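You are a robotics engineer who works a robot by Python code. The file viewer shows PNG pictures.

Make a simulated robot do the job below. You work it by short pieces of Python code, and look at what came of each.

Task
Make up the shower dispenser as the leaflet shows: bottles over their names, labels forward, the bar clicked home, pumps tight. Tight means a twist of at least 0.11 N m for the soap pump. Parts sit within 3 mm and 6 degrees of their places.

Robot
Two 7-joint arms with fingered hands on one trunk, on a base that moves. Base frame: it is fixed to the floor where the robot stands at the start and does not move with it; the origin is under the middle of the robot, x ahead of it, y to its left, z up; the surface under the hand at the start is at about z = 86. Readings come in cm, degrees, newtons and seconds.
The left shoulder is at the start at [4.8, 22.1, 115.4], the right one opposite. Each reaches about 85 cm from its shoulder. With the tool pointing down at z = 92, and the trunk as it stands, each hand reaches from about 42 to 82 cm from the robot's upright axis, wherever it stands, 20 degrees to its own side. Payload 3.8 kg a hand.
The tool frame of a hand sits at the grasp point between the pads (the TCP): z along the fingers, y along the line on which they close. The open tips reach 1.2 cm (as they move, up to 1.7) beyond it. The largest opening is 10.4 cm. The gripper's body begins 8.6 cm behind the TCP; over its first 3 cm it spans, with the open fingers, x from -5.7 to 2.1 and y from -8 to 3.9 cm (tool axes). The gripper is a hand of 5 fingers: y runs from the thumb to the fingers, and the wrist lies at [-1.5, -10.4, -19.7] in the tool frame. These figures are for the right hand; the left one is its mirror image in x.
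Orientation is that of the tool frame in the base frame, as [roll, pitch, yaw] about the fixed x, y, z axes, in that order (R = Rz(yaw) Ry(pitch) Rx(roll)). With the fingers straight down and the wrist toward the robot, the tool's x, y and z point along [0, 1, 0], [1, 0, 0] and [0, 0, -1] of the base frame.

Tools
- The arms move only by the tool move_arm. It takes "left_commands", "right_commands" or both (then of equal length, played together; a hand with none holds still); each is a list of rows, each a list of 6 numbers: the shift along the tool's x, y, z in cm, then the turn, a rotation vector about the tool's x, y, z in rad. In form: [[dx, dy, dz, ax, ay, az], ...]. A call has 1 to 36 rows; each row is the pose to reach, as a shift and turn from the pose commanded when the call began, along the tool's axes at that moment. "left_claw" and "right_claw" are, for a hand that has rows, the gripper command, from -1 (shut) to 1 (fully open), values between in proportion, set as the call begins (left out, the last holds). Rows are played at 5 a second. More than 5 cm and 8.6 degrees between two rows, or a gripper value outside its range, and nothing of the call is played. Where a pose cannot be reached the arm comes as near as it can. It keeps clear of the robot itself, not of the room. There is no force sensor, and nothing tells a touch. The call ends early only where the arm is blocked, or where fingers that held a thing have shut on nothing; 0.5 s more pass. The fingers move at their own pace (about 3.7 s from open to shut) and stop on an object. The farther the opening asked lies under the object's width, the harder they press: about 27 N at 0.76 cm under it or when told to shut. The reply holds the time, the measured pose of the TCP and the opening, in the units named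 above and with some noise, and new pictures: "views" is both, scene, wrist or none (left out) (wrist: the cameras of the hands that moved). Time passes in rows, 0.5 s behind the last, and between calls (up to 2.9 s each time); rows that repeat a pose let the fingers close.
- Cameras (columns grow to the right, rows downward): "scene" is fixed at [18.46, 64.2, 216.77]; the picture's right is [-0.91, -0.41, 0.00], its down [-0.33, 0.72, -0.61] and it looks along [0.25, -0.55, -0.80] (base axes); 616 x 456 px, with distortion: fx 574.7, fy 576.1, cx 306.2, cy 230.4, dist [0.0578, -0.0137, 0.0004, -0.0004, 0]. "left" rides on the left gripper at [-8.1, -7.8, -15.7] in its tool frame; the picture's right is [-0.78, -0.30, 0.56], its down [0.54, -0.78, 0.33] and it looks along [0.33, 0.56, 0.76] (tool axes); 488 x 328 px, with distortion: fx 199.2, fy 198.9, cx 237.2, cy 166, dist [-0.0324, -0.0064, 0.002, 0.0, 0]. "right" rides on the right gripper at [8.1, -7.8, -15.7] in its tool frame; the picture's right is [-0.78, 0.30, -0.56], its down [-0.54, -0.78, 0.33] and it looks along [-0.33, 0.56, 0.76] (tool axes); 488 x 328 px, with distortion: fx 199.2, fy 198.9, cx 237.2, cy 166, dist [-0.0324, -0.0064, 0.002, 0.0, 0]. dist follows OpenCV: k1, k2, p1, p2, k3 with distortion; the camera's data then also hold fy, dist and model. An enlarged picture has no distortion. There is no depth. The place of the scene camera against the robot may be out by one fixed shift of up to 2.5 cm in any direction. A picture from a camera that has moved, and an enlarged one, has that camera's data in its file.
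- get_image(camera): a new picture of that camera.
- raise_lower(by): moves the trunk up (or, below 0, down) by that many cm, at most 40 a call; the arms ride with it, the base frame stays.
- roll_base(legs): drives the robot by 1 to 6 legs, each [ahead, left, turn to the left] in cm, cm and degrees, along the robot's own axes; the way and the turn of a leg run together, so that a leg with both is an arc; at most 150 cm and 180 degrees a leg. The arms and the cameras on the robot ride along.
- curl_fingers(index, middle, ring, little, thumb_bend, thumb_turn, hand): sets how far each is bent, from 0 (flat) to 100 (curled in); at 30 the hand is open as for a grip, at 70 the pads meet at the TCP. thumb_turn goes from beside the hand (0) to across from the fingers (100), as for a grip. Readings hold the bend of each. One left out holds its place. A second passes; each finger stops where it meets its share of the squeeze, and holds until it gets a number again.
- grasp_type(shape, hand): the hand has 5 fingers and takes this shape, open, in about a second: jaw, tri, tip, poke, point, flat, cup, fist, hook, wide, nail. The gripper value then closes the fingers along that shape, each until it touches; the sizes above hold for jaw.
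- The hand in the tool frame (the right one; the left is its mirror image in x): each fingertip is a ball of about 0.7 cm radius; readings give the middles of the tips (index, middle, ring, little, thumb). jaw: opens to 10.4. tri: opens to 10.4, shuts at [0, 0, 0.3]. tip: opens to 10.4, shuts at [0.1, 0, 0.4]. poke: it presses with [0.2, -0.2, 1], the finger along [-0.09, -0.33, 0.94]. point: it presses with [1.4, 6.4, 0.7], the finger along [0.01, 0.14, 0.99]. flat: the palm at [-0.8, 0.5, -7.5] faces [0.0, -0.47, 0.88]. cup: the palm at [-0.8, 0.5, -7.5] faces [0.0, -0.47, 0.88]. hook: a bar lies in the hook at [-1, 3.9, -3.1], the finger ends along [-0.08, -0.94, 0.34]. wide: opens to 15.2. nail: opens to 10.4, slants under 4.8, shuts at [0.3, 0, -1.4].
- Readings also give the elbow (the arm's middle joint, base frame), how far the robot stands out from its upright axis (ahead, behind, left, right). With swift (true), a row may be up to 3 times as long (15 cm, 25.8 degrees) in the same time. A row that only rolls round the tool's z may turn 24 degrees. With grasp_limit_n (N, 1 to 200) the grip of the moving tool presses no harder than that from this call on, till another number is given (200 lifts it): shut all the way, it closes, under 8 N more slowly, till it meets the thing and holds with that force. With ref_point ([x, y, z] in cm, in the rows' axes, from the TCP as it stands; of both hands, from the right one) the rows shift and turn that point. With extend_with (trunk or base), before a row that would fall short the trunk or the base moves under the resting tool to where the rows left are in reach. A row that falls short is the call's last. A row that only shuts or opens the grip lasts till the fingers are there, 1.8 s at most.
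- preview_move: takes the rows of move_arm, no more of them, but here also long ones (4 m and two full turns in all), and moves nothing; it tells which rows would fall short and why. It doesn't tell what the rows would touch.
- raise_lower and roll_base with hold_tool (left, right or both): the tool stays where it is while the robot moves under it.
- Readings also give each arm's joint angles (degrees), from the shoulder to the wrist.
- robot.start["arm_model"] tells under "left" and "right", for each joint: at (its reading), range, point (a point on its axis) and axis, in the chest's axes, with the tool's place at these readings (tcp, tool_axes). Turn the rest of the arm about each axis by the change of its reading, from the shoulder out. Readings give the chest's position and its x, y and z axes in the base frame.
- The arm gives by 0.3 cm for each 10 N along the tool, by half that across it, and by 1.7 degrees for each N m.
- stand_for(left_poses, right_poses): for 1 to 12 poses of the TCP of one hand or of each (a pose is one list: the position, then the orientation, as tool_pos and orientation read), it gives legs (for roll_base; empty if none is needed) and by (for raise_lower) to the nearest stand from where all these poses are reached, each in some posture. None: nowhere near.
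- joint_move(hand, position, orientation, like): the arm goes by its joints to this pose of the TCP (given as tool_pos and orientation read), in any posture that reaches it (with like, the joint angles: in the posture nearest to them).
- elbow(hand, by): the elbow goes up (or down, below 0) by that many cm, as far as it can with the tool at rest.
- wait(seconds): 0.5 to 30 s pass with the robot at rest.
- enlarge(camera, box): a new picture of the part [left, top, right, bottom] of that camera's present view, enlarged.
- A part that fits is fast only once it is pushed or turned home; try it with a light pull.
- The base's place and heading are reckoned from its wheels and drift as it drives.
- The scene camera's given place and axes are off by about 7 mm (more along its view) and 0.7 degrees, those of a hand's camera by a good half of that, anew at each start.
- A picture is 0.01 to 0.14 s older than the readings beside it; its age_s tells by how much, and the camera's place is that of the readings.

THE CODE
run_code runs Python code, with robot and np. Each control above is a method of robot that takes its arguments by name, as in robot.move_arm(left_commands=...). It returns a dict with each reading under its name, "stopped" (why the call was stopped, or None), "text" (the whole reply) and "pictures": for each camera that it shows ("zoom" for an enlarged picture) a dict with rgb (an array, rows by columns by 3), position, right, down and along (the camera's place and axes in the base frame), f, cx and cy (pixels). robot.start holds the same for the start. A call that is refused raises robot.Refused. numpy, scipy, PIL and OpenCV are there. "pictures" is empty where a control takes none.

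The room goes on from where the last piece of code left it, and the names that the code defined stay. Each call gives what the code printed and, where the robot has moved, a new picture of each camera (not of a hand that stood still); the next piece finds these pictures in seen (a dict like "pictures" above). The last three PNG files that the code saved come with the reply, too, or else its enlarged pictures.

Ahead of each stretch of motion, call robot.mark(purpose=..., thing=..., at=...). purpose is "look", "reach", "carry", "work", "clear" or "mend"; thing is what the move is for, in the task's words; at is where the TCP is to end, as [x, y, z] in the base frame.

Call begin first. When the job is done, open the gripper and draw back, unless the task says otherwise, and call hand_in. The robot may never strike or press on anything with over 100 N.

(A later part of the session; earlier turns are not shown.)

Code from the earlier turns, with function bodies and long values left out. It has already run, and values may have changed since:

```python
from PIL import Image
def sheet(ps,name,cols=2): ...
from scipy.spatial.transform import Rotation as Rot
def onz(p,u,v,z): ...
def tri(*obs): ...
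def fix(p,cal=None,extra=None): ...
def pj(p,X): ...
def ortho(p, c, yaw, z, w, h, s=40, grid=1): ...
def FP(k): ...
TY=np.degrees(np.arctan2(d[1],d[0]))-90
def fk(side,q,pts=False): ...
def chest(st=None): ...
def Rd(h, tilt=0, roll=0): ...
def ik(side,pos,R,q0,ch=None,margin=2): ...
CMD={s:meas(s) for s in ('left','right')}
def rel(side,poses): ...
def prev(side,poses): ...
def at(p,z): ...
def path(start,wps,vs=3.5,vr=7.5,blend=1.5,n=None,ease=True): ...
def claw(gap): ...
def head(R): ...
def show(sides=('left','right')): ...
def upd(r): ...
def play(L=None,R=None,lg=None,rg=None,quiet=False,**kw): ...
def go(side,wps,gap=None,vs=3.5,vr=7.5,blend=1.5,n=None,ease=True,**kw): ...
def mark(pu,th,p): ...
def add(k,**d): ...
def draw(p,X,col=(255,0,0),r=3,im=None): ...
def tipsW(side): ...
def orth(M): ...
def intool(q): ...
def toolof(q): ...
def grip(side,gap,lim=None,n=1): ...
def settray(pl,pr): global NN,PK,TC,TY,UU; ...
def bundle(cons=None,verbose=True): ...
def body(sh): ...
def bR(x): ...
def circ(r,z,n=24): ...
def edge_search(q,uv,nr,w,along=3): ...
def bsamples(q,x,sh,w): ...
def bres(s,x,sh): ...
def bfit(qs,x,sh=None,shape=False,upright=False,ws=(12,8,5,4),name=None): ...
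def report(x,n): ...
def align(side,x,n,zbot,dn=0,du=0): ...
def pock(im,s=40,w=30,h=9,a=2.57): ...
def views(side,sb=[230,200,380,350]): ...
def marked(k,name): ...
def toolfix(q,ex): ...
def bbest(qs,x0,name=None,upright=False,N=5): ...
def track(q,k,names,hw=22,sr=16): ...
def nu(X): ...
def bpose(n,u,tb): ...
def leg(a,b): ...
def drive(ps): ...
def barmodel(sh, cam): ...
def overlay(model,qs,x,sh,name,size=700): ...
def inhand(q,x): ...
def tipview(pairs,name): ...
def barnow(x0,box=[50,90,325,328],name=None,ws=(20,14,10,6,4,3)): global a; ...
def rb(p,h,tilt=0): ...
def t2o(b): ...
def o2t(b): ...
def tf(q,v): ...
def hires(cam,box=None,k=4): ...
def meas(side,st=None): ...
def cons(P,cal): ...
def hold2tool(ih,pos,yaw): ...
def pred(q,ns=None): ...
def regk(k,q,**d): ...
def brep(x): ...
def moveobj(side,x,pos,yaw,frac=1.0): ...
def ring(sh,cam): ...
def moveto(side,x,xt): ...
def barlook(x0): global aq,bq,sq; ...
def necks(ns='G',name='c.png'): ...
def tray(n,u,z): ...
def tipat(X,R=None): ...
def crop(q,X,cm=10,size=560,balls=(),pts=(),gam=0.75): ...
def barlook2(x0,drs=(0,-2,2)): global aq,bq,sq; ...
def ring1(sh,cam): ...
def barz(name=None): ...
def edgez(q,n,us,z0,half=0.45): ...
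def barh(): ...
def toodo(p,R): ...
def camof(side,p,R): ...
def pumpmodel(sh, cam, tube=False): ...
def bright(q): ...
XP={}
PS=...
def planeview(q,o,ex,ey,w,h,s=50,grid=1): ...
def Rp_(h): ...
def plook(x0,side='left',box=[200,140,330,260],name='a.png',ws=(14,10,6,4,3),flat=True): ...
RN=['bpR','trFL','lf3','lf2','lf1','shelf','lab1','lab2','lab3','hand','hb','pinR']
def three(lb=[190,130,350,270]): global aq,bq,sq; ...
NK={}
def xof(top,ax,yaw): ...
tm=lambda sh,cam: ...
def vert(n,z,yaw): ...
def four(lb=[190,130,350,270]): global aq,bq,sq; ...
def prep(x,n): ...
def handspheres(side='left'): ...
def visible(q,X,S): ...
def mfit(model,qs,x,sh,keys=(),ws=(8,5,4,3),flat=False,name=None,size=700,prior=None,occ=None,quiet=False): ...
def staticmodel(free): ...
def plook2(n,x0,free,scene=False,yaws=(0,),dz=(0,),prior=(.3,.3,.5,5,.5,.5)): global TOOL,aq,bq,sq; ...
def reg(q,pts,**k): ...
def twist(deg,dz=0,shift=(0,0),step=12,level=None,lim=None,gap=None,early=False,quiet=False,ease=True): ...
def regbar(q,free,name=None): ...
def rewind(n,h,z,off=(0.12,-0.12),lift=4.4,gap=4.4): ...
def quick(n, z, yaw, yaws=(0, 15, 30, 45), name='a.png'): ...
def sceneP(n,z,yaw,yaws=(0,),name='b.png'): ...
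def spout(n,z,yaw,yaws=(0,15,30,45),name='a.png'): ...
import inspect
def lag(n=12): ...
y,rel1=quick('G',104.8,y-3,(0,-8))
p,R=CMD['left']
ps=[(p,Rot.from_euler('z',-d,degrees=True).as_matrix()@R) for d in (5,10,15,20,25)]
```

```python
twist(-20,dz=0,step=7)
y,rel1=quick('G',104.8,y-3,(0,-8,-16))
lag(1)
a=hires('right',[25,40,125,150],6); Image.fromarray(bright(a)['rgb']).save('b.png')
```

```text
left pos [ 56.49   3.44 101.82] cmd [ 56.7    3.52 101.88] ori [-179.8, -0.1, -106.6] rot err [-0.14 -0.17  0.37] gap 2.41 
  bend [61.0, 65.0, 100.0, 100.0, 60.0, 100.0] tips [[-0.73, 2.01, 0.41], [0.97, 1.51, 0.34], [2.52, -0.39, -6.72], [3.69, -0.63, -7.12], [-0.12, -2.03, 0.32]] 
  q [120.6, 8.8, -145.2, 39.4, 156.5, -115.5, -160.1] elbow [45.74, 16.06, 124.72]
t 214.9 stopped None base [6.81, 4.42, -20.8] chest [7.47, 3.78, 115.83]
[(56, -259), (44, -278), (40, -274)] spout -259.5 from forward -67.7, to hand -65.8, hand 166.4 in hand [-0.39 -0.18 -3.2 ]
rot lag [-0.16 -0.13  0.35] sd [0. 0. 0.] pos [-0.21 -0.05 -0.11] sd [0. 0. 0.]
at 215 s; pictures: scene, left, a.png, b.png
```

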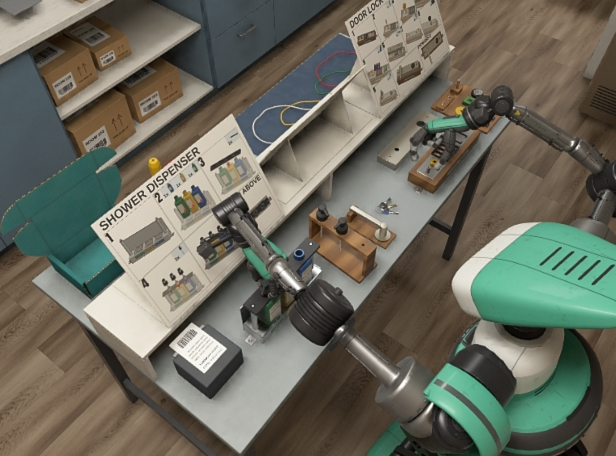

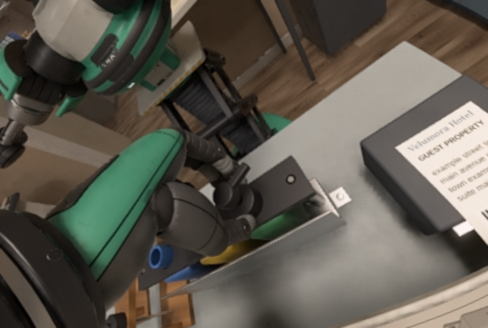

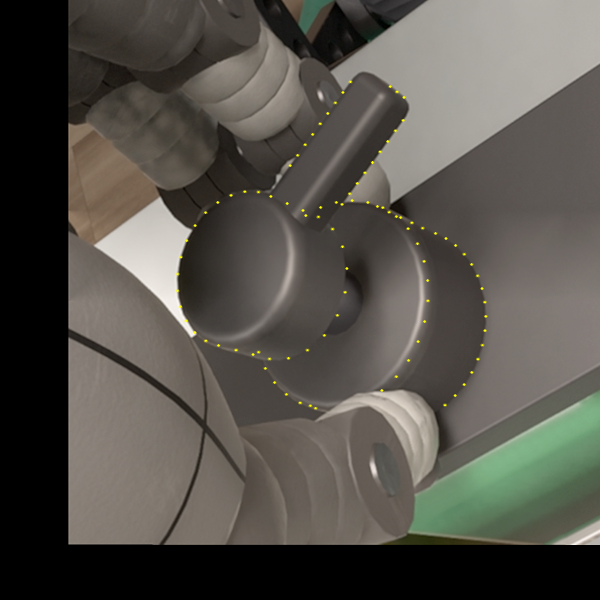

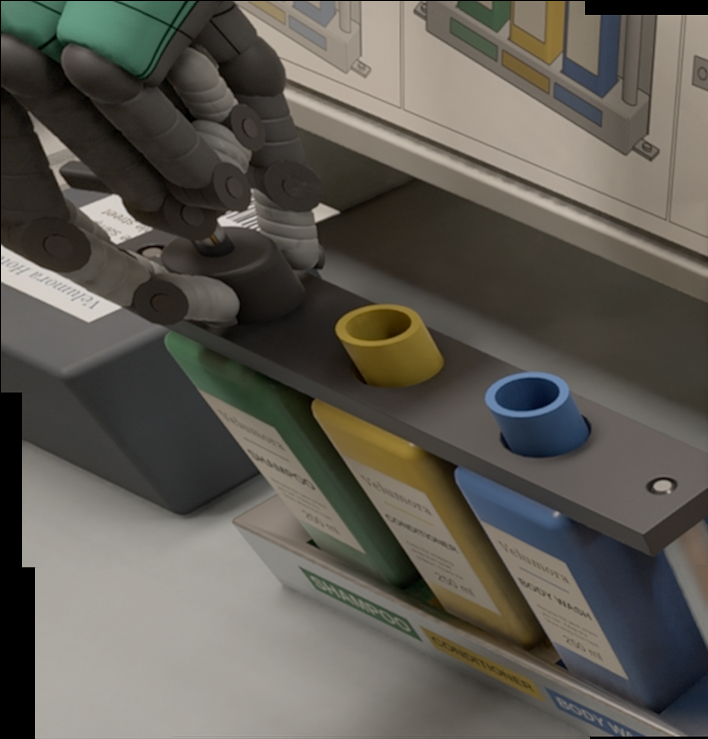

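```python
a=hires('right',[0,0,250,250],4); ex=reg(a,track(a,'R9',RN))['ex']
A=bright(fix(hires('right',[120,85,260,185],6),None,ex)); S=bright(fix(hires('scene',[270,160,390,280],6)))
Image.fromarray(A['rgb']).save('a.png'); Image.fromarray(S['rgb']).save('b.png')
sheet([crop(q,XP[k][:3]-[0,0,2],10,pts=pumpmodel(PS,bR(XP[k]).T@(q['position']-XP[k][:3]))[0]@bR(XP[k]).T+XP[k][:3],gam=1) for k in('P2','P3') for q in (A,S)],'c.png',2)
```

```text
at 215 s; pictures: a.png, b.png, c.png
```

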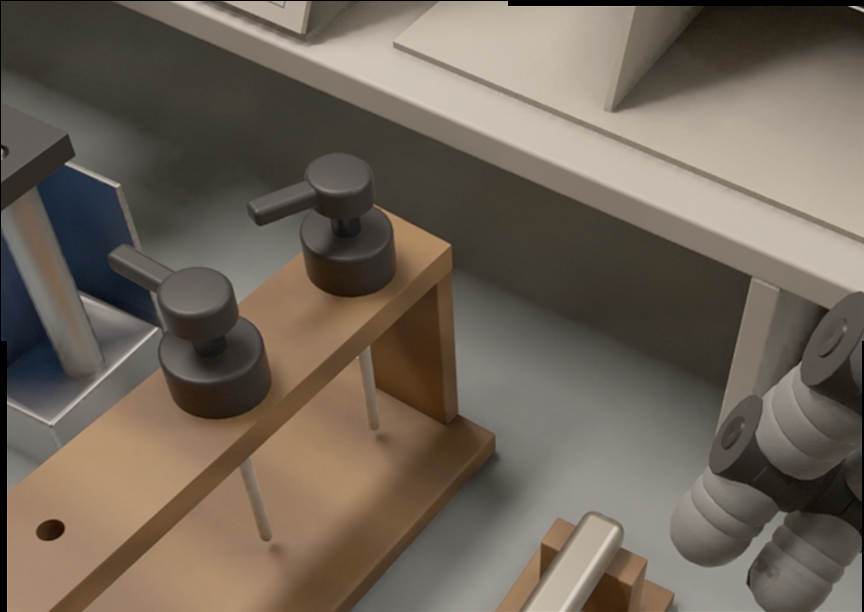

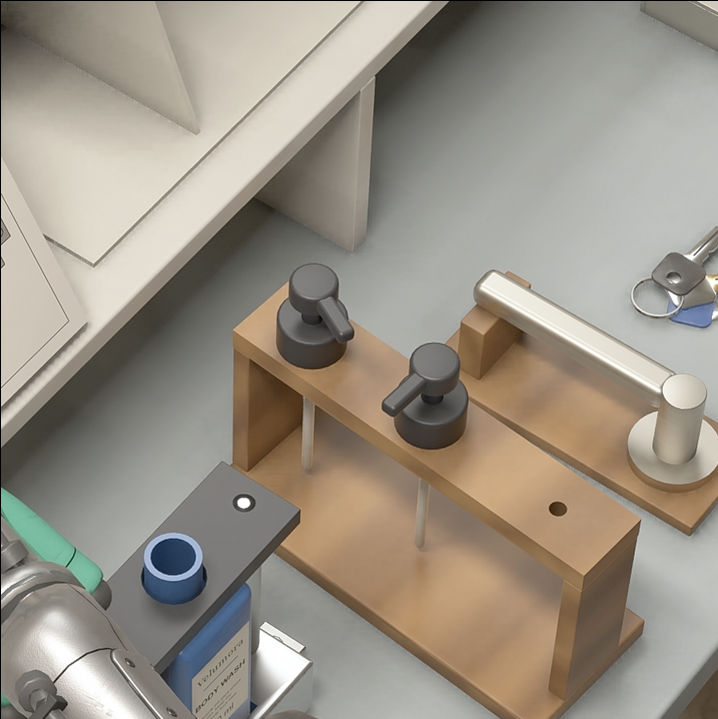

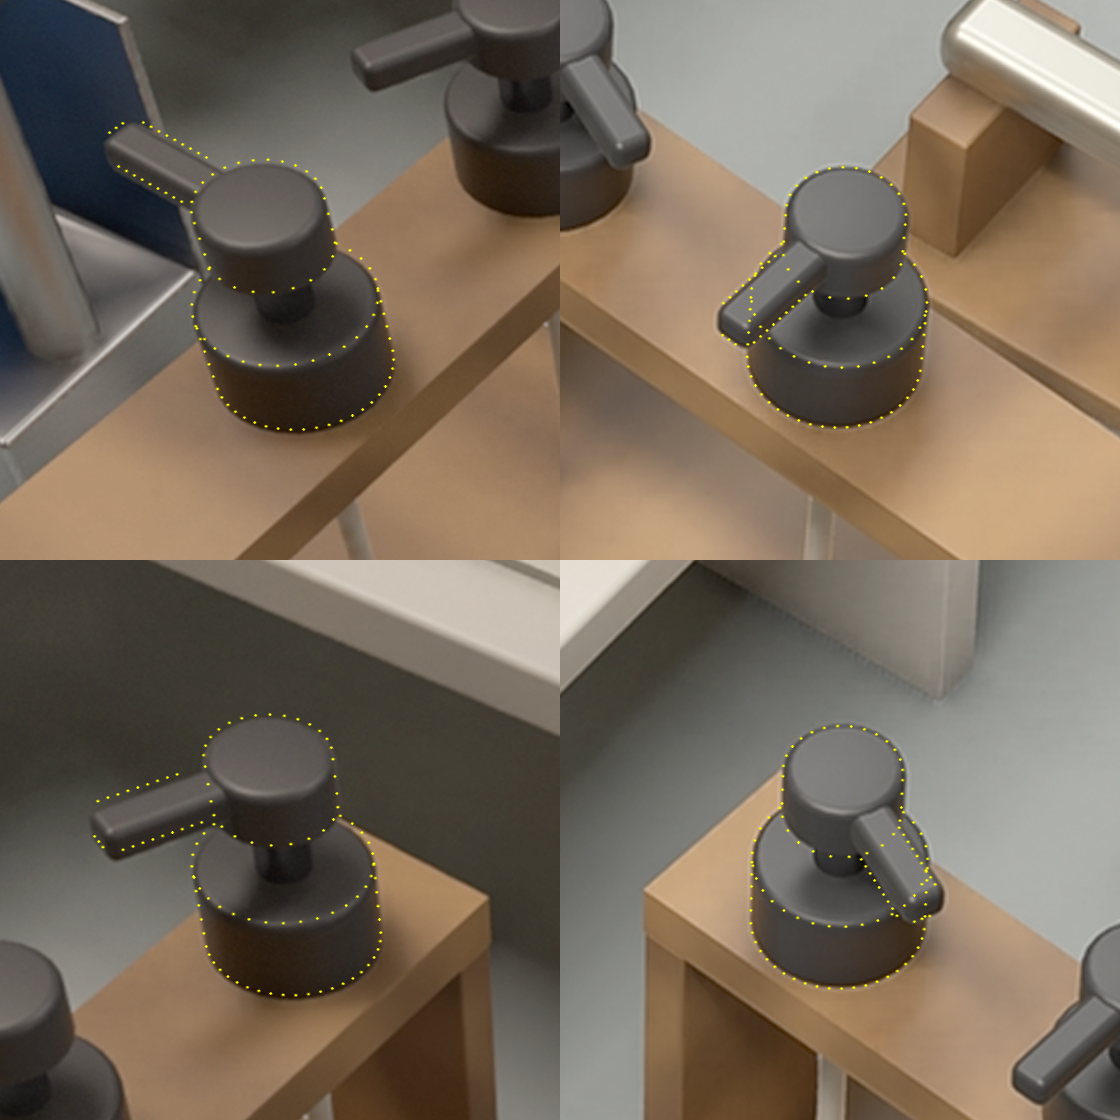

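```python
X,e=tri((A,394,47),(S,93,265)); print('stand corner',X,nu(X-at(XP['P3'],0)),e)
zs=X[2]
SH=[onz(S,u,v,zs) for u,v in((0,426),(432,0))]; print([nu(np.array(x)-at(XP['P3'],0)) for x in SH])
print([nu(onz(A,u,v,zs)-at(XP['P3'],0)) for u,v in((165,0),(860,283))])
def hs(p,R,g):
    t=np.array([[-.85,g/2+.65,.4],[.9,g/2+.65,.35],[0,0,0],[0,0,0],[0,-g/2-.7,.27]]); S=[]
    def chain(ps,rs):
        for a,b,r0,r1 in zip(ps,ps[1:],rs,rs[1:]):
            for k in np.linspace(0,1,6): S.append([*(np.array(a)*(1-k)+np.array(b)*k),r0*(1-k)+r1*k])
    for f in t[:2]: chain([f,[f[0]*1.3,f[1]+0.7,-1.37],[f[0]*1.5,1.9+0.75*f[1],-3.76],[f[0]*1.5,2.6,-8]],[.75,.85,.95,1.2])
    f=t[4]; chain([f,[-.2,f[1]*0.9-1.4,-2.1],[-.2,-3.9-0.3*(g-2.5),-5],[-.2,-3.2,-7.5],[0,-3,-10]],[.9,1.05,1.2,2.0,2.0])
    for x in(2.5,4): chain([[x,-0.7,-6.3],[x,1.5,-4.2],[x+.3,3,-5],[x+.5,2,-9]],[.9,1.1,1.1,1.2]); chain([[x-1,1,-10],[x-2,-8,-17]],[2.8,3.5])
    S=np.array(S); S[:,:3]=S[:,:3]@R.T+p; return S
def pumppts(x):
    P=[[r*np.cos(a),r*np.sin(a),-z] for a in np.linspace(0,6.28,24) for r,z in((1.06,0),(1.06,.6),(1.06,1.16),(1.57,2.5),(1.57,3.1),(1.57,3.7),(1.57,4.28))]
    P+=[[l,w,-z] for l in np.linspace(1,3.16,8) for w in(-.37,.37) for z in(.1,.7)]
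    return np.array(P)@bR(x).T+x[:3]
def clr(S,P): 
    D=np.linalg.norm(S[:,None,:3]-P[None],axis=2)-S[:,3:4]; i=np.unravel_index(D.argmin(),D.shape)[0]; return round(D.min(),2),int(i)
shelf=np.array([np.array(SH[0])*(1-k)+np.array(SH[1])*k-[0,0,d] for k in np.linspace(0,1,80) for d in(0,.8,1.6)])
for h in(10,20,25,30,36,45):
    print(h,'rel',round(141.1-h),[ (g,clr(hs(at(XP['P3'],98.95),Rp_(h),g),pumppts(XP['P2'])),clr(hs(at(XP['P3'],98.95),Rp_(h),g),shelf),clr(hs(at(XP['P3'],98.95),Rp_(h),g),pumppts(XP['P3'])[-32:])) for g in(4.4,2.5)])
```

```text
stand corner [ 64.79 -22.76  99.84] [ 9.18  3.96 99.84] [0.08, 0.08]
[array([ 6.8 , 13.37, 99.84]), array([  6.75, -18.67,  99.84])]
[array([ 6.37, 12.59, 99.84]), array([  7.09, -16.96,  99.84])]
10 rel 131 [(4.4, (np.float64(1.54), 44), (np.float64(2.19), 7), (np.float64(1.57), 39)), (2.5, (np.float64(1.98), 44), (np.float64(2.98), 8), (np.float64(0.95), 40))]
20 rel 121 [(4.4, (np.float64(2.04), 38), (np.float64(2.3), 7), (np.float64(1.57), 65)), (2.5, (np.float64(2.49), 39), (np.float64(3.02), 8), (np.float64(1.19), 39))]
25 rel 116 [(4.4, (np.float64(2.31), 38), (np.float64(2.4), 7), (np.float64(1.47), 65)), (2.5, (np.float64(2.68), 39), (np.float64(3.08), 8), (np.float64(1.29), 39))]
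30 rel 111 [(4.4, (np.float64(2.59), 38), (np.float64(2.52), 7), (np.float64(1.35), 65)), (2.5, (np.float64(2.89), 39), (np.float64(3.16), 8), (np.float64(1.35), 65))]
36 rel 105 [(4.4, (np.float64(2.93), 38), (np.float64(2.7), 7), (np.float64(1.19), 65)), (2.5, (np.float64(3.14), 38), (np.float64(3.28), 8), (np.float64(1.19), 65))]
45 rel 96 [(4.4, (np.float64(2.83), 89), (np.float64(3.04), 7), (np.float64(0.93), 65)), (2.5, (np.float64(2.83), 89), (np.float64(3.52), 8), (np.float64(0.93), 65))]
at 215 s; pictures: none, as the robot has not moved
```

```python
mark('clear','soap pump on the shampoo bottle',at(NK['G'],107.5))
grip('left',4.4)
lag(1)
y,rel1=quick('G',104.8,y,(0,8))
```

```text
left pos [ 56.52   3.6  101.63] cmd [ 56.7    3.52 101.88] ori [-179.6, 0.0, -106.8] rot err [-0.1  -0.39  0.17] gap 4.29 
  bend [53.0, 53.0, 95.0, 96.0, 54.0, 100.0] tips [[-0.81, 2.91, 0.4], [0.73, 2.84, 0.43], [2.47, -0.76, -5.53], [3.65, -0.75, -6.17], [-0.01, -2.95, 0.33]] 
  q [120.8, 9.1, -144.9, 40.0, 155.8, -115.4, -160.2] elbow [45.86, 16.08, 124.59]
t 216.8 stopped None base [6.81, 4.43, -20.8] chest [7.49, 3.82, 115.95]
rot lag [-0.   -0.18 -0.02] sd [0. 0. 0.] pos [-0.37  0.34 -0.21] sd [0. 0. 0.]
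[(50, -247), (50, -244)] spout -246.9 from forward -55.1, to hand -52.9, hand 166.0 in hand [-0.11 -0.41 -3.15]
at 217 s; pictures: scene, left, a.png
```

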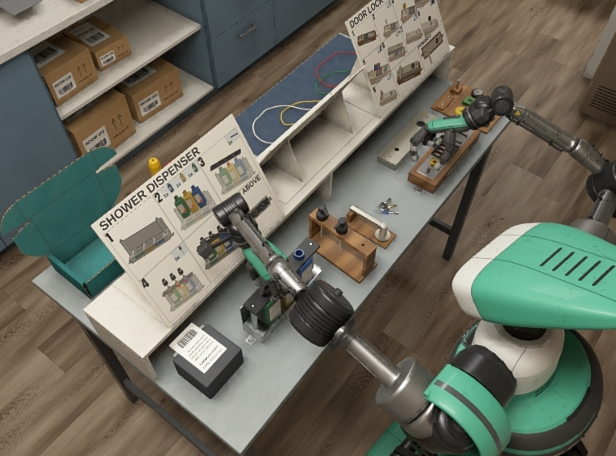

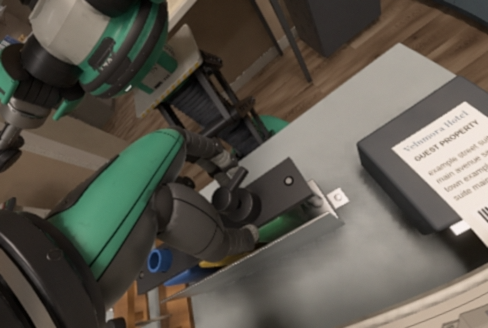

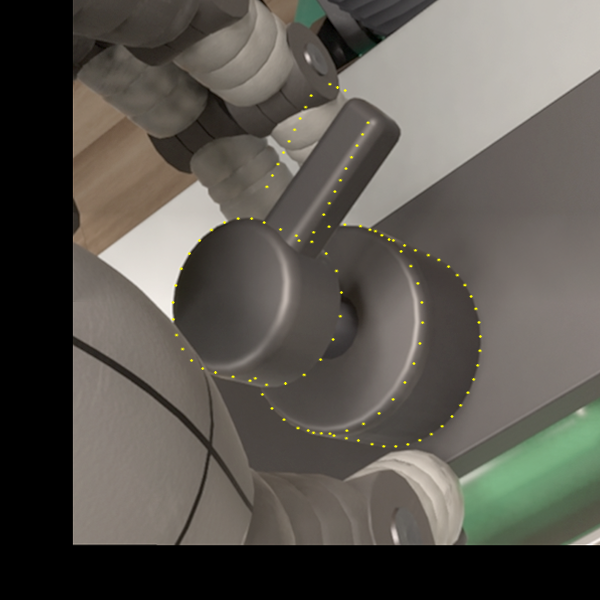

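```python
y,rel1=quick('G',104.8,-268,(0,-6,4))
p,R=CMD['left']; h0=head(R); h0=h0-360 if h0>90 else h0; print(h0)
def Rz(d): return Rot.from_euler('z',d,degrees=True).as_matrix()
ps=[(at(p,z),R) for z in(102.3,103.4,105.0,106.5,107.3)]
ps+=[(at(p,107.3),Rz(d)@R) for d in(10,26,43,60,77,94,108)]
h1=h0+108
P3=XP['P3'][:3]
R3=Rp_(25)
tail=path(ps[-1],[(at(NK['B'],110.5),Rp_(h1+55)),(at(P3,108)+[0,0.5,0],Rp_(22)),(at(P3,103.6)+0.1*R3[:,1],R3)],vs=3.5,vr=8,blend=2,n=200,ease=False)
def resample(start,dense,vs=3.5,vr=8.0,e0=False,e1=True):
    A=[start]+dense; c=np.concatenate([[0],np.cumsum([max(np.linalg.norm(b[0]-a[0])/vs,np.degrees(Rot.from_matrix(a[1].T@b[1]).magnitude())/vr) for a,b in zip(A,A[1:])])])
    pre=[.35,.75] if e0 else []; post=[.75,.35] if e1 else []; m=max(0,int(np.ceil(c[-1]-sum(pre)-sum(post)))); w=np.array(pre+[1]*m+post); s=np.cumsum(w)/w.sum()*c[-1]; out=[]
    for x in s:
        i=min(np.searchsorted(c,x)-1,len(A)-2); a=np.clip((x-c[i])/max(c[i+1]-c[i],1e-9),0,1); out.append((A[i][0]*(1-a)+A[i+1][0]*a,A[i][1]@Rot.from_rotvec(a*Rot.from_matrix(A[i][1].T@A[i+1][1]).as_rotvec()).as_matrix()))
    return out
ps+=resample(ps[-1],tail)
for q in ps: print(q[0],round(head(q[1]),1))
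print(len(ps)); print(prev('left',ps))
```

```text
[(65, -259), (65, -259), (64, -259)] spout -258.6 from forward -66.8, to hand -64.6, hand 166.0 in hand [-0.12 -0.42 -3.16]
-194.0
[ 56.7    3.52 102.3 ] 166.0
[ 56.7    3.52 103.4 ] 166.0
[ 56.7    3.52 105.  ] 166.0
[ 56.7    3.52 106.5 ] 166.0
[ 56.7    3.52 107.3 ] 166.0
[ 56.7    3.52 107.3 ] 176.0
[ 56.7    3.52 107.3 ] -168.0
[ 56.7    3.52 107.3 ] -151.0
[ 56.7    3.52 107.3 ] -134.0
[ 56.7    3.52 107.3 ] -117.0
[ 56.7    3.52 107.3 ] -100.0
[ 56.7    3.52 107.3 ] -86.0
[ 56.32   1.8  107.75] -78.3
[ 55.94   0.07 108.2 ] -70.5
[ 55.55  -1.66 108.65] -62.8
[ 55.17  -3.38 109.1 ] -55.1
[ 54.79  -5.11 109.55] -47.3
[ 54.4   -6.83 110.  ] -39.6
[ 54.06  -8.6  110.39] -31.8
[ 54.11 -10.76 110.17] -24.1
[ 54.26 -13.03 109.81] -16.4
[ 54.41 -15.3  109.44] -8.6
[ 54.56 -17.56 109.08] -0.9
[ 54.71 -19.83 108.71] 6.9
[ 54.86 -22.09 108.35] 14.6
[ 55.01 -24.23 107.28] 22.1
[ 55.07 -24.6  104.78] 24.2
[ 55.09 -24.72 103.6 ] 25.0
28
left hand would fall short: row 2, 3, 4, 5, 6, 7, 22 (row 2: joint 3, 6 at its end (1 is at the shoulder); short by 1.2 cm and 0.0 degrees; another posture of the arm reaches the last pose; with extend_with the robot looks for a place from which the rows are in reach)
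left fingertips at the last pose, as now bent (base frame): [[64.4, -24.6, 103.1], [63.8, -23.2, 103.1], [60.0, -22.9, 109.2], [59.5, -21.9, 109.8], [58.6, -26.1, 103.3]]
at 217 s; pictures: scene, a.png
```

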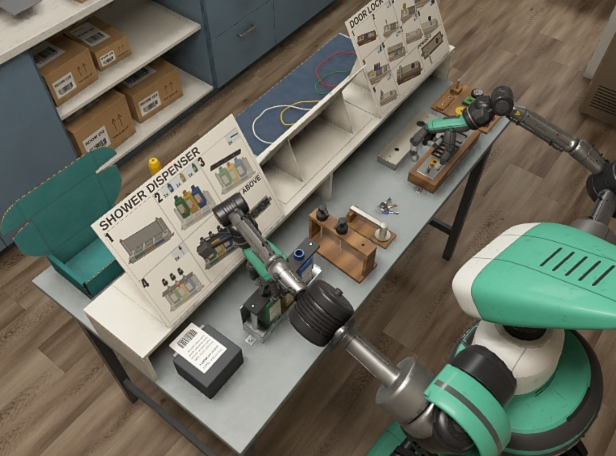

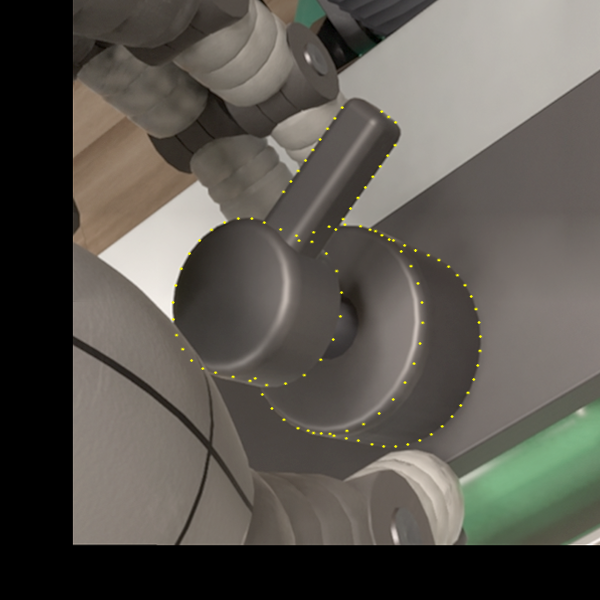

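```python
def plan(turn=108,zB=110.5,dB=55):
    ps=[(at(p,101.9),Rz(8)@R),(at(p,101.9),Rz(22)@R)]+[(at(p,z),Rz(d)@R) for z,d in((102.6,30),(103.9,38),(105.3,46),(106.6,54),(107.1,62))]
    ps+=[(at(p,107.1),Rz(d)@R) for d in np.linspace(62,turn,int(np.ceil((turn-62)/16))+1)[1:]]
    h1=h0+turn
    tail=path(ps[-1],[(at(NK['B'],zB),Rp_(h1+dB)),(at(P3,107.5)+[0,0.5,0],Rp_(23)),(at(P3,103.6)+0.1*R3[:,1],R3)],vs=3.5,vr=8,blend=2,n=200,ease=False)
    return ps+resample(ps[-1],tail,vs=3.2)
for a in((108,110.5,55),(140,109,40),(150,109,35)):
    ps=plan(*a); print(len(ps),prev('left',ps))
```

```text
26 left hand would fall short: row 20 (row 20: the arm is stretched; short by 1.5 cm and 228.0 degrees; another posture of the arm reaches the last pose; with extend_with the robot looks for a place from which the rows are in reach)
left fingertips at the last pose, as now bent (base frame): [[64.4, -24.6, 103.1], [63.8, -23.2, 103.1], [60.0, -22.9, 109.2], [59.5, -21.9, 109.8], [58.6, -26.1, 103.3]]
24 left hand would fall short: row 18 (row 18: joint 5, 6 at its end (1 is at the shoulder); short by 1.9 cm and 211.0 degrees; another posture of the arm reaches the last pose; with extend_with the robot looks for a place from which the rows are in reach)
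left fingertips at the last pose, as now bent (base frame): [[64.4, -24.6, 103.1], [63.8, -23.2, 103.1], [60.0, -22.9, 109.2], [59.5, -21.9, 109.8], [58.6, -26.1, 103.3]]
25 left hand would fall short: row 18 (row 18: joint 5, 6 at its end (1 is at the shoulder); short by 1.7 cm and 208.0 degrees; another posture of the arm reaches the last pose; with extend_with the robot looks for a place from which the rows are in reach)
left fingertips at the last pose, as now bent (base frame): [[64.4, -24.6, 103.1], [63.8, -23.2, 103.1], [60.0, -22.9, 109.2], [59.5, -21.9, 109.8], [58.6, -26.1, 103.3]]
at 217 s; pictures: scene
```

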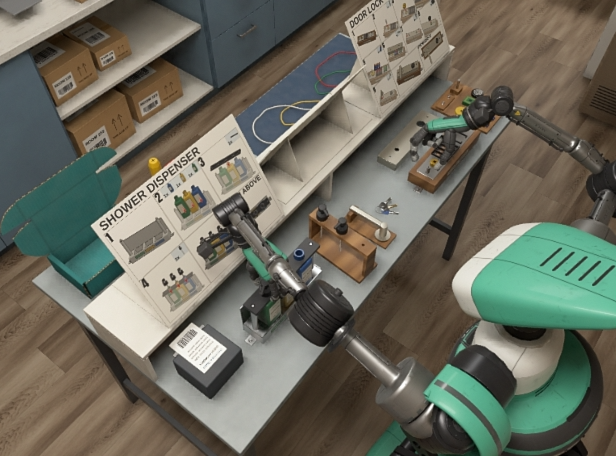

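```python
ps=plan(108,110.5,55); print(np.array(rel('left',ps))[16:23])
```

```text
[[12.47 -0.38 -8.51  0.   -0.03 -2.84]
 [14.55 -0.96 -8.22  0.   -0.03 -2.97]
 [16.68 -1.64 -7.79  0.   -0.03 -3.11]
 [18.81 -2.33 -7.35  0.    0.03  3.04]
 [20.95 -3.01 -6.92  0.    0.03  2.9 ]
 [23.08 -3.7  -6.49  0.01  0.03  2.77]
 [25.21 -4.38 -6.06  0.01  0.03  2.63]]
at 217 s; pictures: none, as the robot has not moved
```

```python
def rel(side,poses):
    p0,R0_=CMD[side]; out=[]; last=np.zeros(3)
    for p_,R_ in poses:
        v=Rot.from_matrix(R0_.T@R_).as_rotvec(); n=np.linalg.norm(v)
        if n>1e-6:
            v2=v*(1-2*np.pi/n)
            if np.linalg.norm(v2-last)<np.linalg.norm(v-last): v=v2
        last=v; out.append([float(x) for x in np.concatenate([R0_.T@(np.array(p_)-p0),v])])
    return out
print(np.array(rel('left',ps))[17:21]); print(prev('left',ps))
```

```text
[[14.55 -0.96 -8.22  0.   -0.03 -2.97]
 [16.68 -1.64 -7.79  0.   -0.03 -3.11]
 [18.81 -2.33 -7.35 -0.   -0.03 -3.24]
 [20.95 -3.01 -6.92 -0.   -0.04 -3.38]]
every row is in reach
left fingertips at the last pose, as now bent (base frame): [[64.4, -24.6, 103.1], [63.8, -23.2, 103.1], [59.9, -22.9, 109.2], [59.5, -21.9, 109.8], [58.6, -26.1, 103.3]]
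at 217 s; pictures: scene
```

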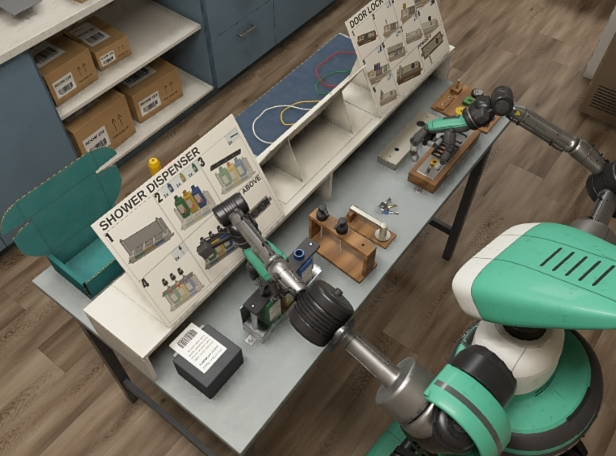

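```python
XG=vert('G',104.8,-258.6)
print([clr(hs(q[0],q[1],4.3),pumppts(XG))[0] for q in ps[:9]])
mark('reach','second soap pump in the rack',at(P3,98.95))
play(L=ps,lg=4.6)
b,x=plook(XP['P3']); print(x, x[:3]-XP['P3'][:3]); print('cam tool - cmd',toolof(b)[0]-CMD['left'][0])
```

```text
[np.float64(0.43), np.float64(0.47), np.float64(0.48), np.float64(0.96), np.float64(0.94), np.float64(1.45), np.float64(1.79), np.float64(1.7), np.float64(1.39)]
left pos [ 55.12 -24.82 103.62] cmd [ 55.09 -24.72 103.6 ] ori [-178.9, 0.1, 112.1] rot err [-0.05 -0.13  0.07] gap 4.45 
  bend [53.0, 52.0, 95.0, 96.0, 53.0, 100.0] tips [[-0.8, 3.01, 0.39], [0.78, 3.03, 0.34], [2.47, -0.76, -5.53], [3.65, -0.75, -6.17], [0.06, -3.1, 0.35]] 
  q [115.7, -17.9, -110.7, 37.2, 85.3, -91.4, 94.4] elbow [38.92, 3.15, 122.65]
t 222.7 stopped None base [6.81, 4.43, -20.8] chest [7.46, 3.8, 115.97]
fit [ 55.2  -24.86 101.79 142.22  -0.    -0.  ] {} med 0.46 inliers 77 of 101
[ 55.2  -24.86 101.79 142.22  -0.    -0.  ] [ 0.2  -0.1  -0.03]
cam tool - cmd [ 0.14  0.23 -0.1 ]
at 223 s; pictures: scene, left, 1679_zoom.png, 1680_zoom.png, 1681_zoom.png
```

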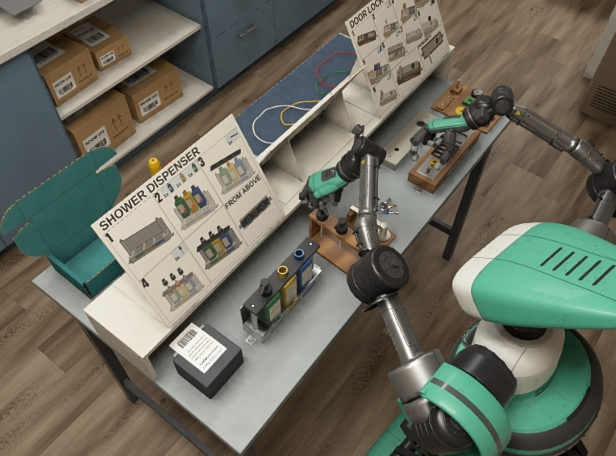

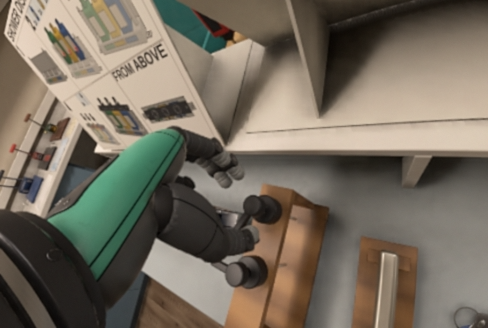

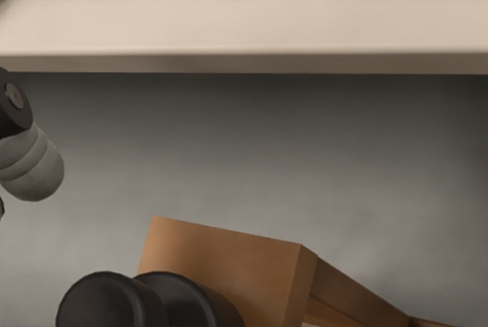

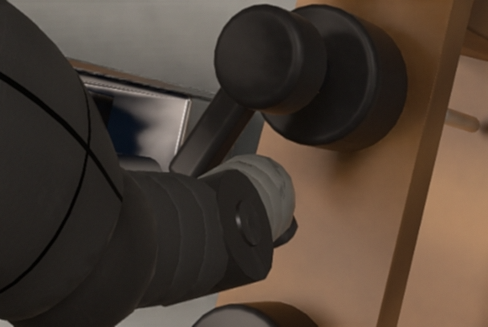

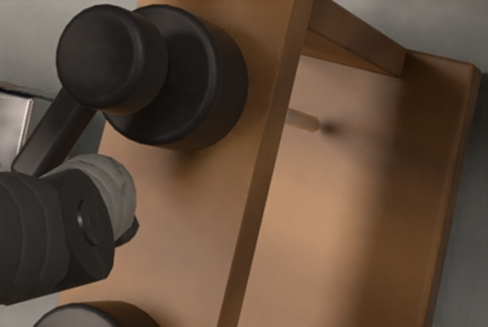

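```python
pt,Rt=toolof(b); loc=Rt.T@(x[:3]-pt); pc=CMD['left'][0]+CMD['left'][1]@loc; print(loc,pc)
tgt=at(pc,pc[2]-2.93)+0.05*R3[:,1]-0.03*R3[:,0]
p0=CMD['left'][0]
play(L=[(at(p0+(tgt-p0)*k,p0[2]+(tgt[2]-p0[2])*s),R3) for k,s in((.5,.15),(1,.45),(1,.75),(1,.93),(1,1))],lg=4.1,quiet=True)
grip('left',0,12)
def inhand(x0,box=[195,145,300,250],name='a.png',flat=False):
    b=hires('left',box,6); q=bright(fix(b)); x,_=mfit(pumpmodel,[q],x0,PS,ws=(20,14,9,5,4),prior=np.array([.3,.3,.3,3,3,3]),occ=handspheres(),name=name,size=600); p,R=toolof(b); print('in hand',R.T@(x[:3]-p)); return x
x=inhand(x)
A=bright(fix(hires('right',[120,65,260,165],6))); S=bright(fix(hires('scene',[280,170,380,270],6)))
sheet([crop(q,P3-[0,0,2],12,pts=pumpmodel(PS,bR(XP['P3']).T@(q['position']-P3))[0]@bR(XP['P3']).T+P3,gam=1) for q in (A,S)],'b.png',2)
```

```text
[-0.32 -0.16  1.71] [ 55.05 -25.09 101.89]
left pos [ 55.12 -25.13  98.96] cmd [ 55.11 -25.1   98.96] ori [-178.9, 0.1, 112.0] rot err [-0.05 -0.13 -0.03] gap 2.54 
  bend [62.0, 61.0, 99.0, 99.0, 59.0, 100.0] tips [[-0.89, 1.81, 0.4], [0.81, 2.03, 0.42], [2.52, -0.72, -6.19], [3.63, -0.7, -6.66], [-0.03, -2.01, 0.33]] 
  q [106.1, -16.9, -100.3, 38.1, 69.3, -92.7, 96.4] elbow [40.09, 3.26, 118.78]
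t 225.6 stopped None base [6.81, 4.43, -20.8] chest [7.52, 3.87, 115.84]
fit [ 55.16 -24.65 101.95 133.78   2.23   4.44] {} med 0.54 inliers 41 of 55
in hand [ 0.24  0.03 -2.96]
at 226 s; pictures: scene, left, b.png
```

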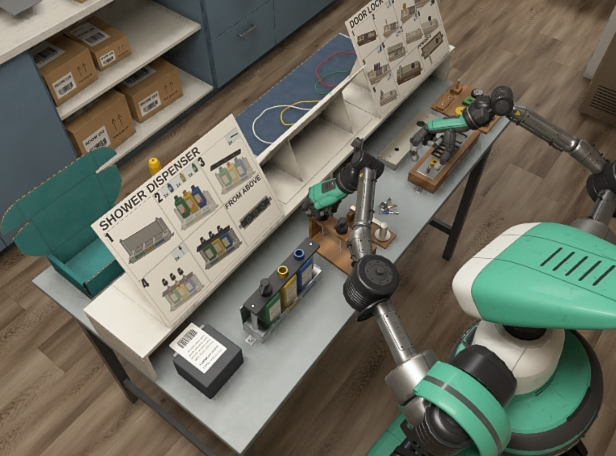

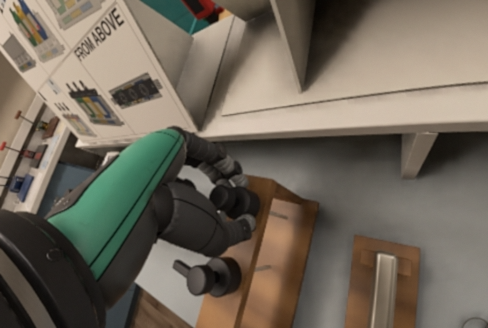

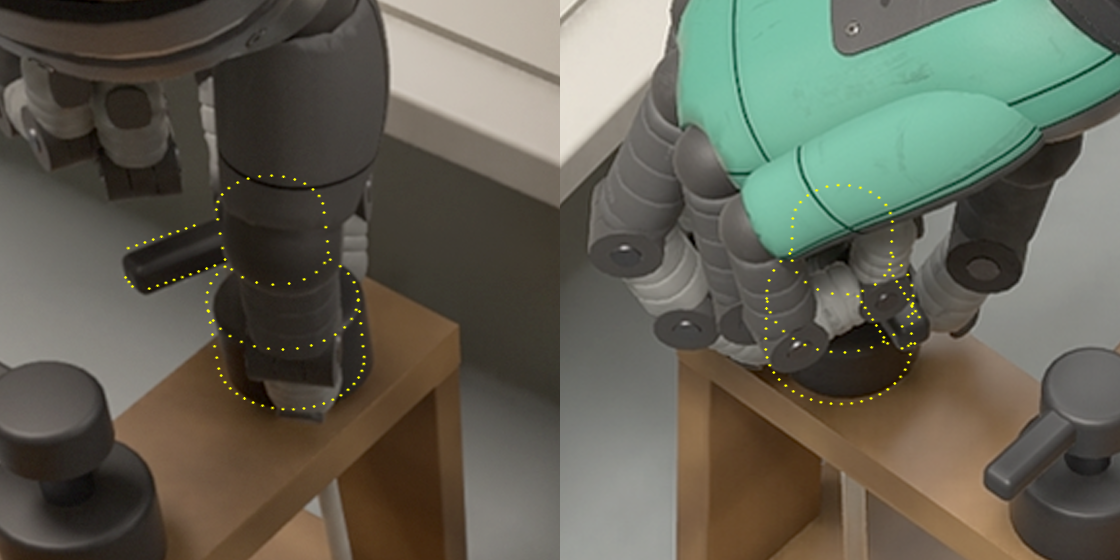

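```python
a=hires('right',[0,0,250,250],4); ex=reg(a,track(a,'R9',RN))['ex']
A=bright(fix(hires('right',[130,85,230,175],6),None,ex)); S=bright(fix(hires('scene',[280,170,380,270],6))); L=bright(fix(hires('left',[200,160,320,250],6)))
E=P3-[0,0,14]
sheet([crop(q,E+[0,0,1.5],6,pts=np.array([E,E+[0,0,2],E+[0,0,4]]),gam=1) for q in (A,S,L)],'b.png',3)
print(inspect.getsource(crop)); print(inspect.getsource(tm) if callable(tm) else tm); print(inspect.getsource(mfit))
```

```text
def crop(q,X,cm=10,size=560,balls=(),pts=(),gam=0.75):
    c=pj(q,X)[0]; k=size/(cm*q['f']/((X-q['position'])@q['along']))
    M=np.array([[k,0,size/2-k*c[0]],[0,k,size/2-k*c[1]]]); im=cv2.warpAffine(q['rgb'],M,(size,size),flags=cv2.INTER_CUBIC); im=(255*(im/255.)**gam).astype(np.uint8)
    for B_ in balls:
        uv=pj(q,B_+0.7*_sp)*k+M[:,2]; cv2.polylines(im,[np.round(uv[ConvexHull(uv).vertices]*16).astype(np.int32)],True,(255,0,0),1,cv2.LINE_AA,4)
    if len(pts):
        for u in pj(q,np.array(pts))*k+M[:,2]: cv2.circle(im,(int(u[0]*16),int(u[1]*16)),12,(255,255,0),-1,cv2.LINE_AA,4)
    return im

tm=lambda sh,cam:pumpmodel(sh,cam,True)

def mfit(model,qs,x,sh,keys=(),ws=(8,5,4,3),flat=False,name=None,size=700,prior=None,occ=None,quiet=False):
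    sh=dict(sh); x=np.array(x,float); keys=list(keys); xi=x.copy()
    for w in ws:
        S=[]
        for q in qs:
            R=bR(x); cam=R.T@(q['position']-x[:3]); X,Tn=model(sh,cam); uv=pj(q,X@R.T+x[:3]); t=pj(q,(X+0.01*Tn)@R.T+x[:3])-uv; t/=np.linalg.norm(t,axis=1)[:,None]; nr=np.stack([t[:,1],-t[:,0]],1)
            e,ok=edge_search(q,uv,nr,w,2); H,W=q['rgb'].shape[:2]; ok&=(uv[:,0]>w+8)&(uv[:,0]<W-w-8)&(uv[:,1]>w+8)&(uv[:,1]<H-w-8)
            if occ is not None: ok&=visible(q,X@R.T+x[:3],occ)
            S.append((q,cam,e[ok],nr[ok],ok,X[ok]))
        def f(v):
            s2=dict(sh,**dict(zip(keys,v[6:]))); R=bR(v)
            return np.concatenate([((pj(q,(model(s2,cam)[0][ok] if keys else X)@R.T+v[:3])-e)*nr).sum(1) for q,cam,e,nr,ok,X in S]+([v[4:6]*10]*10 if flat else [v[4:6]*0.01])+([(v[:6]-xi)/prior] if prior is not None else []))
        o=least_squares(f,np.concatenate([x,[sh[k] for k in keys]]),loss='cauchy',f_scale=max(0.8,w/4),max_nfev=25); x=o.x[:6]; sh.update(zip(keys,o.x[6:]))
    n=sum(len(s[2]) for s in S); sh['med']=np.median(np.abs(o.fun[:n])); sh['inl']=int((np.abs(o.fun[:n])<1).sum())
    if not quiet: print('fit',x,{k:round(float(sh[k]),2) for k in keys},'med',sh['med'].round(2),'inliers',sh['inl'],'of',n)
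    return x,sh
at 226 s; pictures: b.png
```

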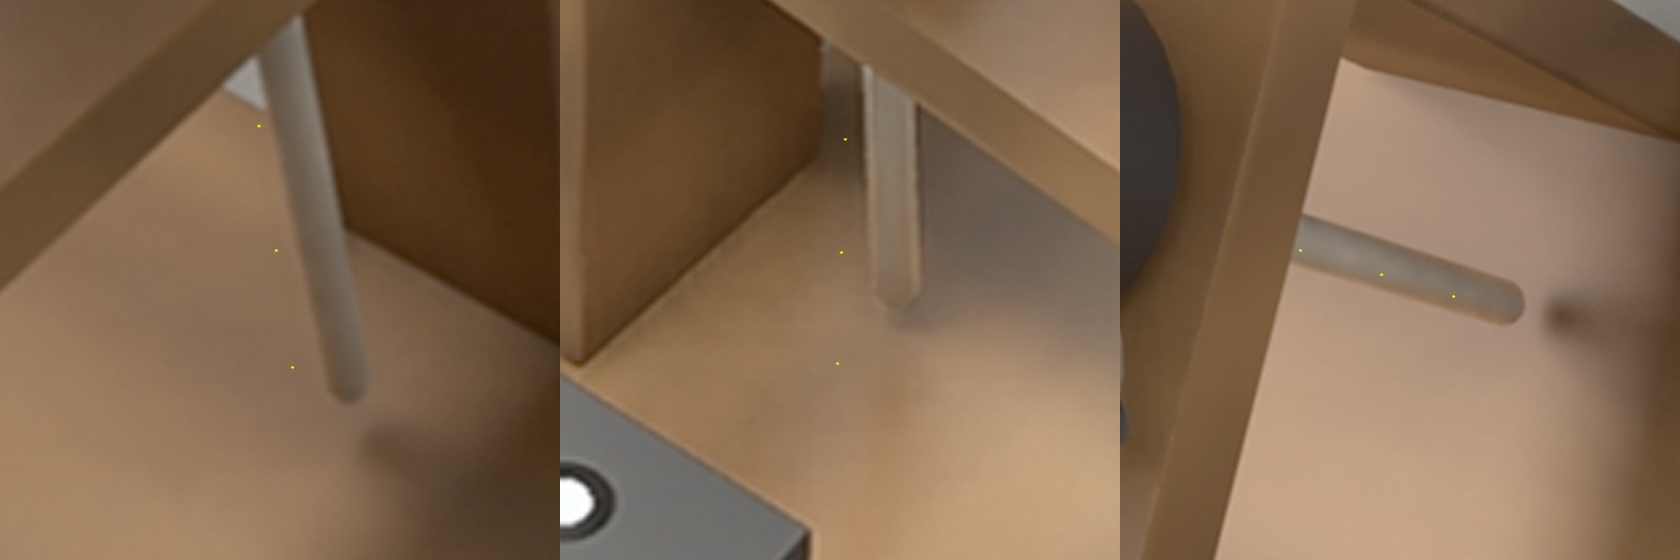

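```python
def uncrop(q,X,cm,u,v,size=560):
    c=pj(q,X)[0]; k=size/(cm*q['f']/((X-q['position'])@q['along'])); return (q,(u-size/2)/k+c[0],(v-size/2)/k+c[1])
C=E+[0,0,1.5]
Te,e=tri(uncrop(A,C,6,347,385),uncrop(S,C,6,896-560,288),uncrop(L,C,6,1504-1120,302)); print(Te,e,Te-E)
top=x[:3].copy(); ax=(top-Te)/np.linalg.norm(top-Te)
xp,_=mfit(tm,[A,S,L],xof(top,ax,141),PS,ws=(10,6,4,3),prior=np.array([.2,.2,.1,2,.3,.3]),occ=handspheres())
print(xof(top,ax,141), bR(xp)[:,2], ax, 'end',xp[:3]-13.8*bR(xp)[:,2],'at rack top',xp[:3]-4.5*bR(xp)[:,2])
sheet([crop(q,P3-[0,0,6],18,pts=tm(PS,bR(xp).T@(q['position']-xp[:3]))[0]@bR(xp).T+xp[:3],gam=1) for q in (A,S,L)],'b.png',3)
```

```text
[ 54.75 -25.57  88.29] [0.1, 0.07, 0.13] [-0.25 -0.81  0.46]
fit [ 55.17 -24.61 101.81 147.25   0.9    3.94] {} med 0.95 inliers 106 of 201
[ 55.16 -24.65 101.95 141.04   1.1    4.07] [0.02 0.07 1.  ] [0.03 0.07 1.  ] end [ 54.84 -25.52  88.04] at rack top [ 55.07 -24.91  97.32]
at 226 s; pictures: b.png
```

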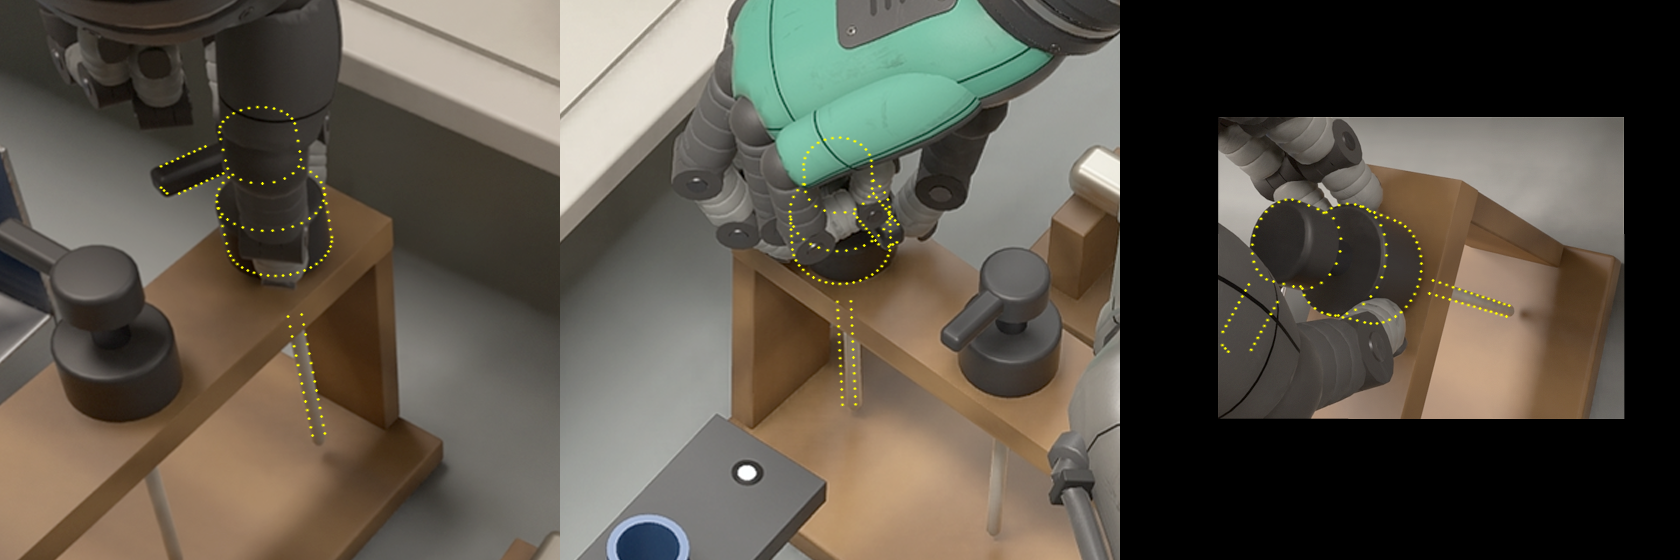

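```python
xp[3]=143
xp=xof(xp[:3],bR(np.array([0,0,0,147.25,0.9,3.94]))[:,2],143)
def pv(P,z,yaw): return moveto('left',xp,np.array([*at(P,z),yaw,0,0]))
YF=TY+180+2.0
wps=[pv(P3,103.0,143),pv(P3,113.5,143),pv(P3+[0,3,0],117.5,146),pv(at(NK['B'],0),118.2,163),pv(at(NK['Y'],0),117.2,YF)]
ps=[ (CMD['left'][0]*0.6+0.4*wps[0][0], CMD['left'][1]@Rot.from_rotvec(0.5*Rot.from_matrix(CMD['left'][1].T@wps[0][1]).as_rotvec()).as_matrix()), wps[0]]
ps+=resample(ps[-1],path(ps[-1],wps[1:],blend=2,n=200,ease=False),vs=2.8)
for q in ps: print(q[0],round(head(q[1]),1))
print(prev('left',ps))
dn=[pv(at(NK['Y'],0),z,YF) for z in(113,109,105.2)]
print(prev('left',ps+dn+[(dn[-1][0],Rz(-d)@dn[-1][1]) for d in range(20,221,20)]))
```

```text
[ 55.07 -25.08  99.42] 25.0
[ 55.01 -25.06 100.12] 25.0
[ 55.01 -25.06 102.76] 25.0
[ 55.01 -25.06 105.41] 25.0
[ 55.01 -25.06 108.05] 25.0
[ 55.01 -24.79 110.66] 25.3
[ 55.02 -23.37 112.88] 26.7
[ 54.97 -21.39 114.54] 28.9
[ 54.79 -18.77 114.8 ] 32.3
[ 54.6  -16.14 114.94] 35.7
[ 54.41 -13.51 115.08] 39.1
[ 54.22 -10.88 115.22] 42.6
[ 54.29  -8.25 115.17] 45.9
[ 54.83  -5.7  114.78] 48.9
[ 55.26  -3.79 114.47] 51.2
[ 55.46  -2.9  114.32] 52.2
left hand would fall short: row 5, 6, 7 (row 5: joint 2 at its end (1 is at the shoulder); short by 1.8 cm and 0.0 degrees; another posture of the arm reaches the last pose; with extend_with the robot looks for a place from which the rows are in reach)
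left fingertips at the last pose, as now bent (base frame): [[64.8, -2.4, 113.9], [63.6, -1.1, 113.9], [60.7, -2.4, 120.4], [59.9, -1.7, 121.0], [61.6, -4.8, 113.9]]
left hand would fall short: row 5, 6, 7 (row 5: joint 2 at its end (1 is at the shoulder); short by 1.8 cm and 0.0 degrees; another posture of the arm reaches the last pose; with extend_with the robot looks for a place from which the rows are in reach)
left fingertips at the last pose, as now bent (base frame): [[61.0, -2.6, 101.9], [61.1, -4.3, 101.9], [64.1, -5.2, 108.4], [64.3, -6.3, 109.0], [65.0, -2.8, 101.9]]
at 226 s; pictures: scene
```

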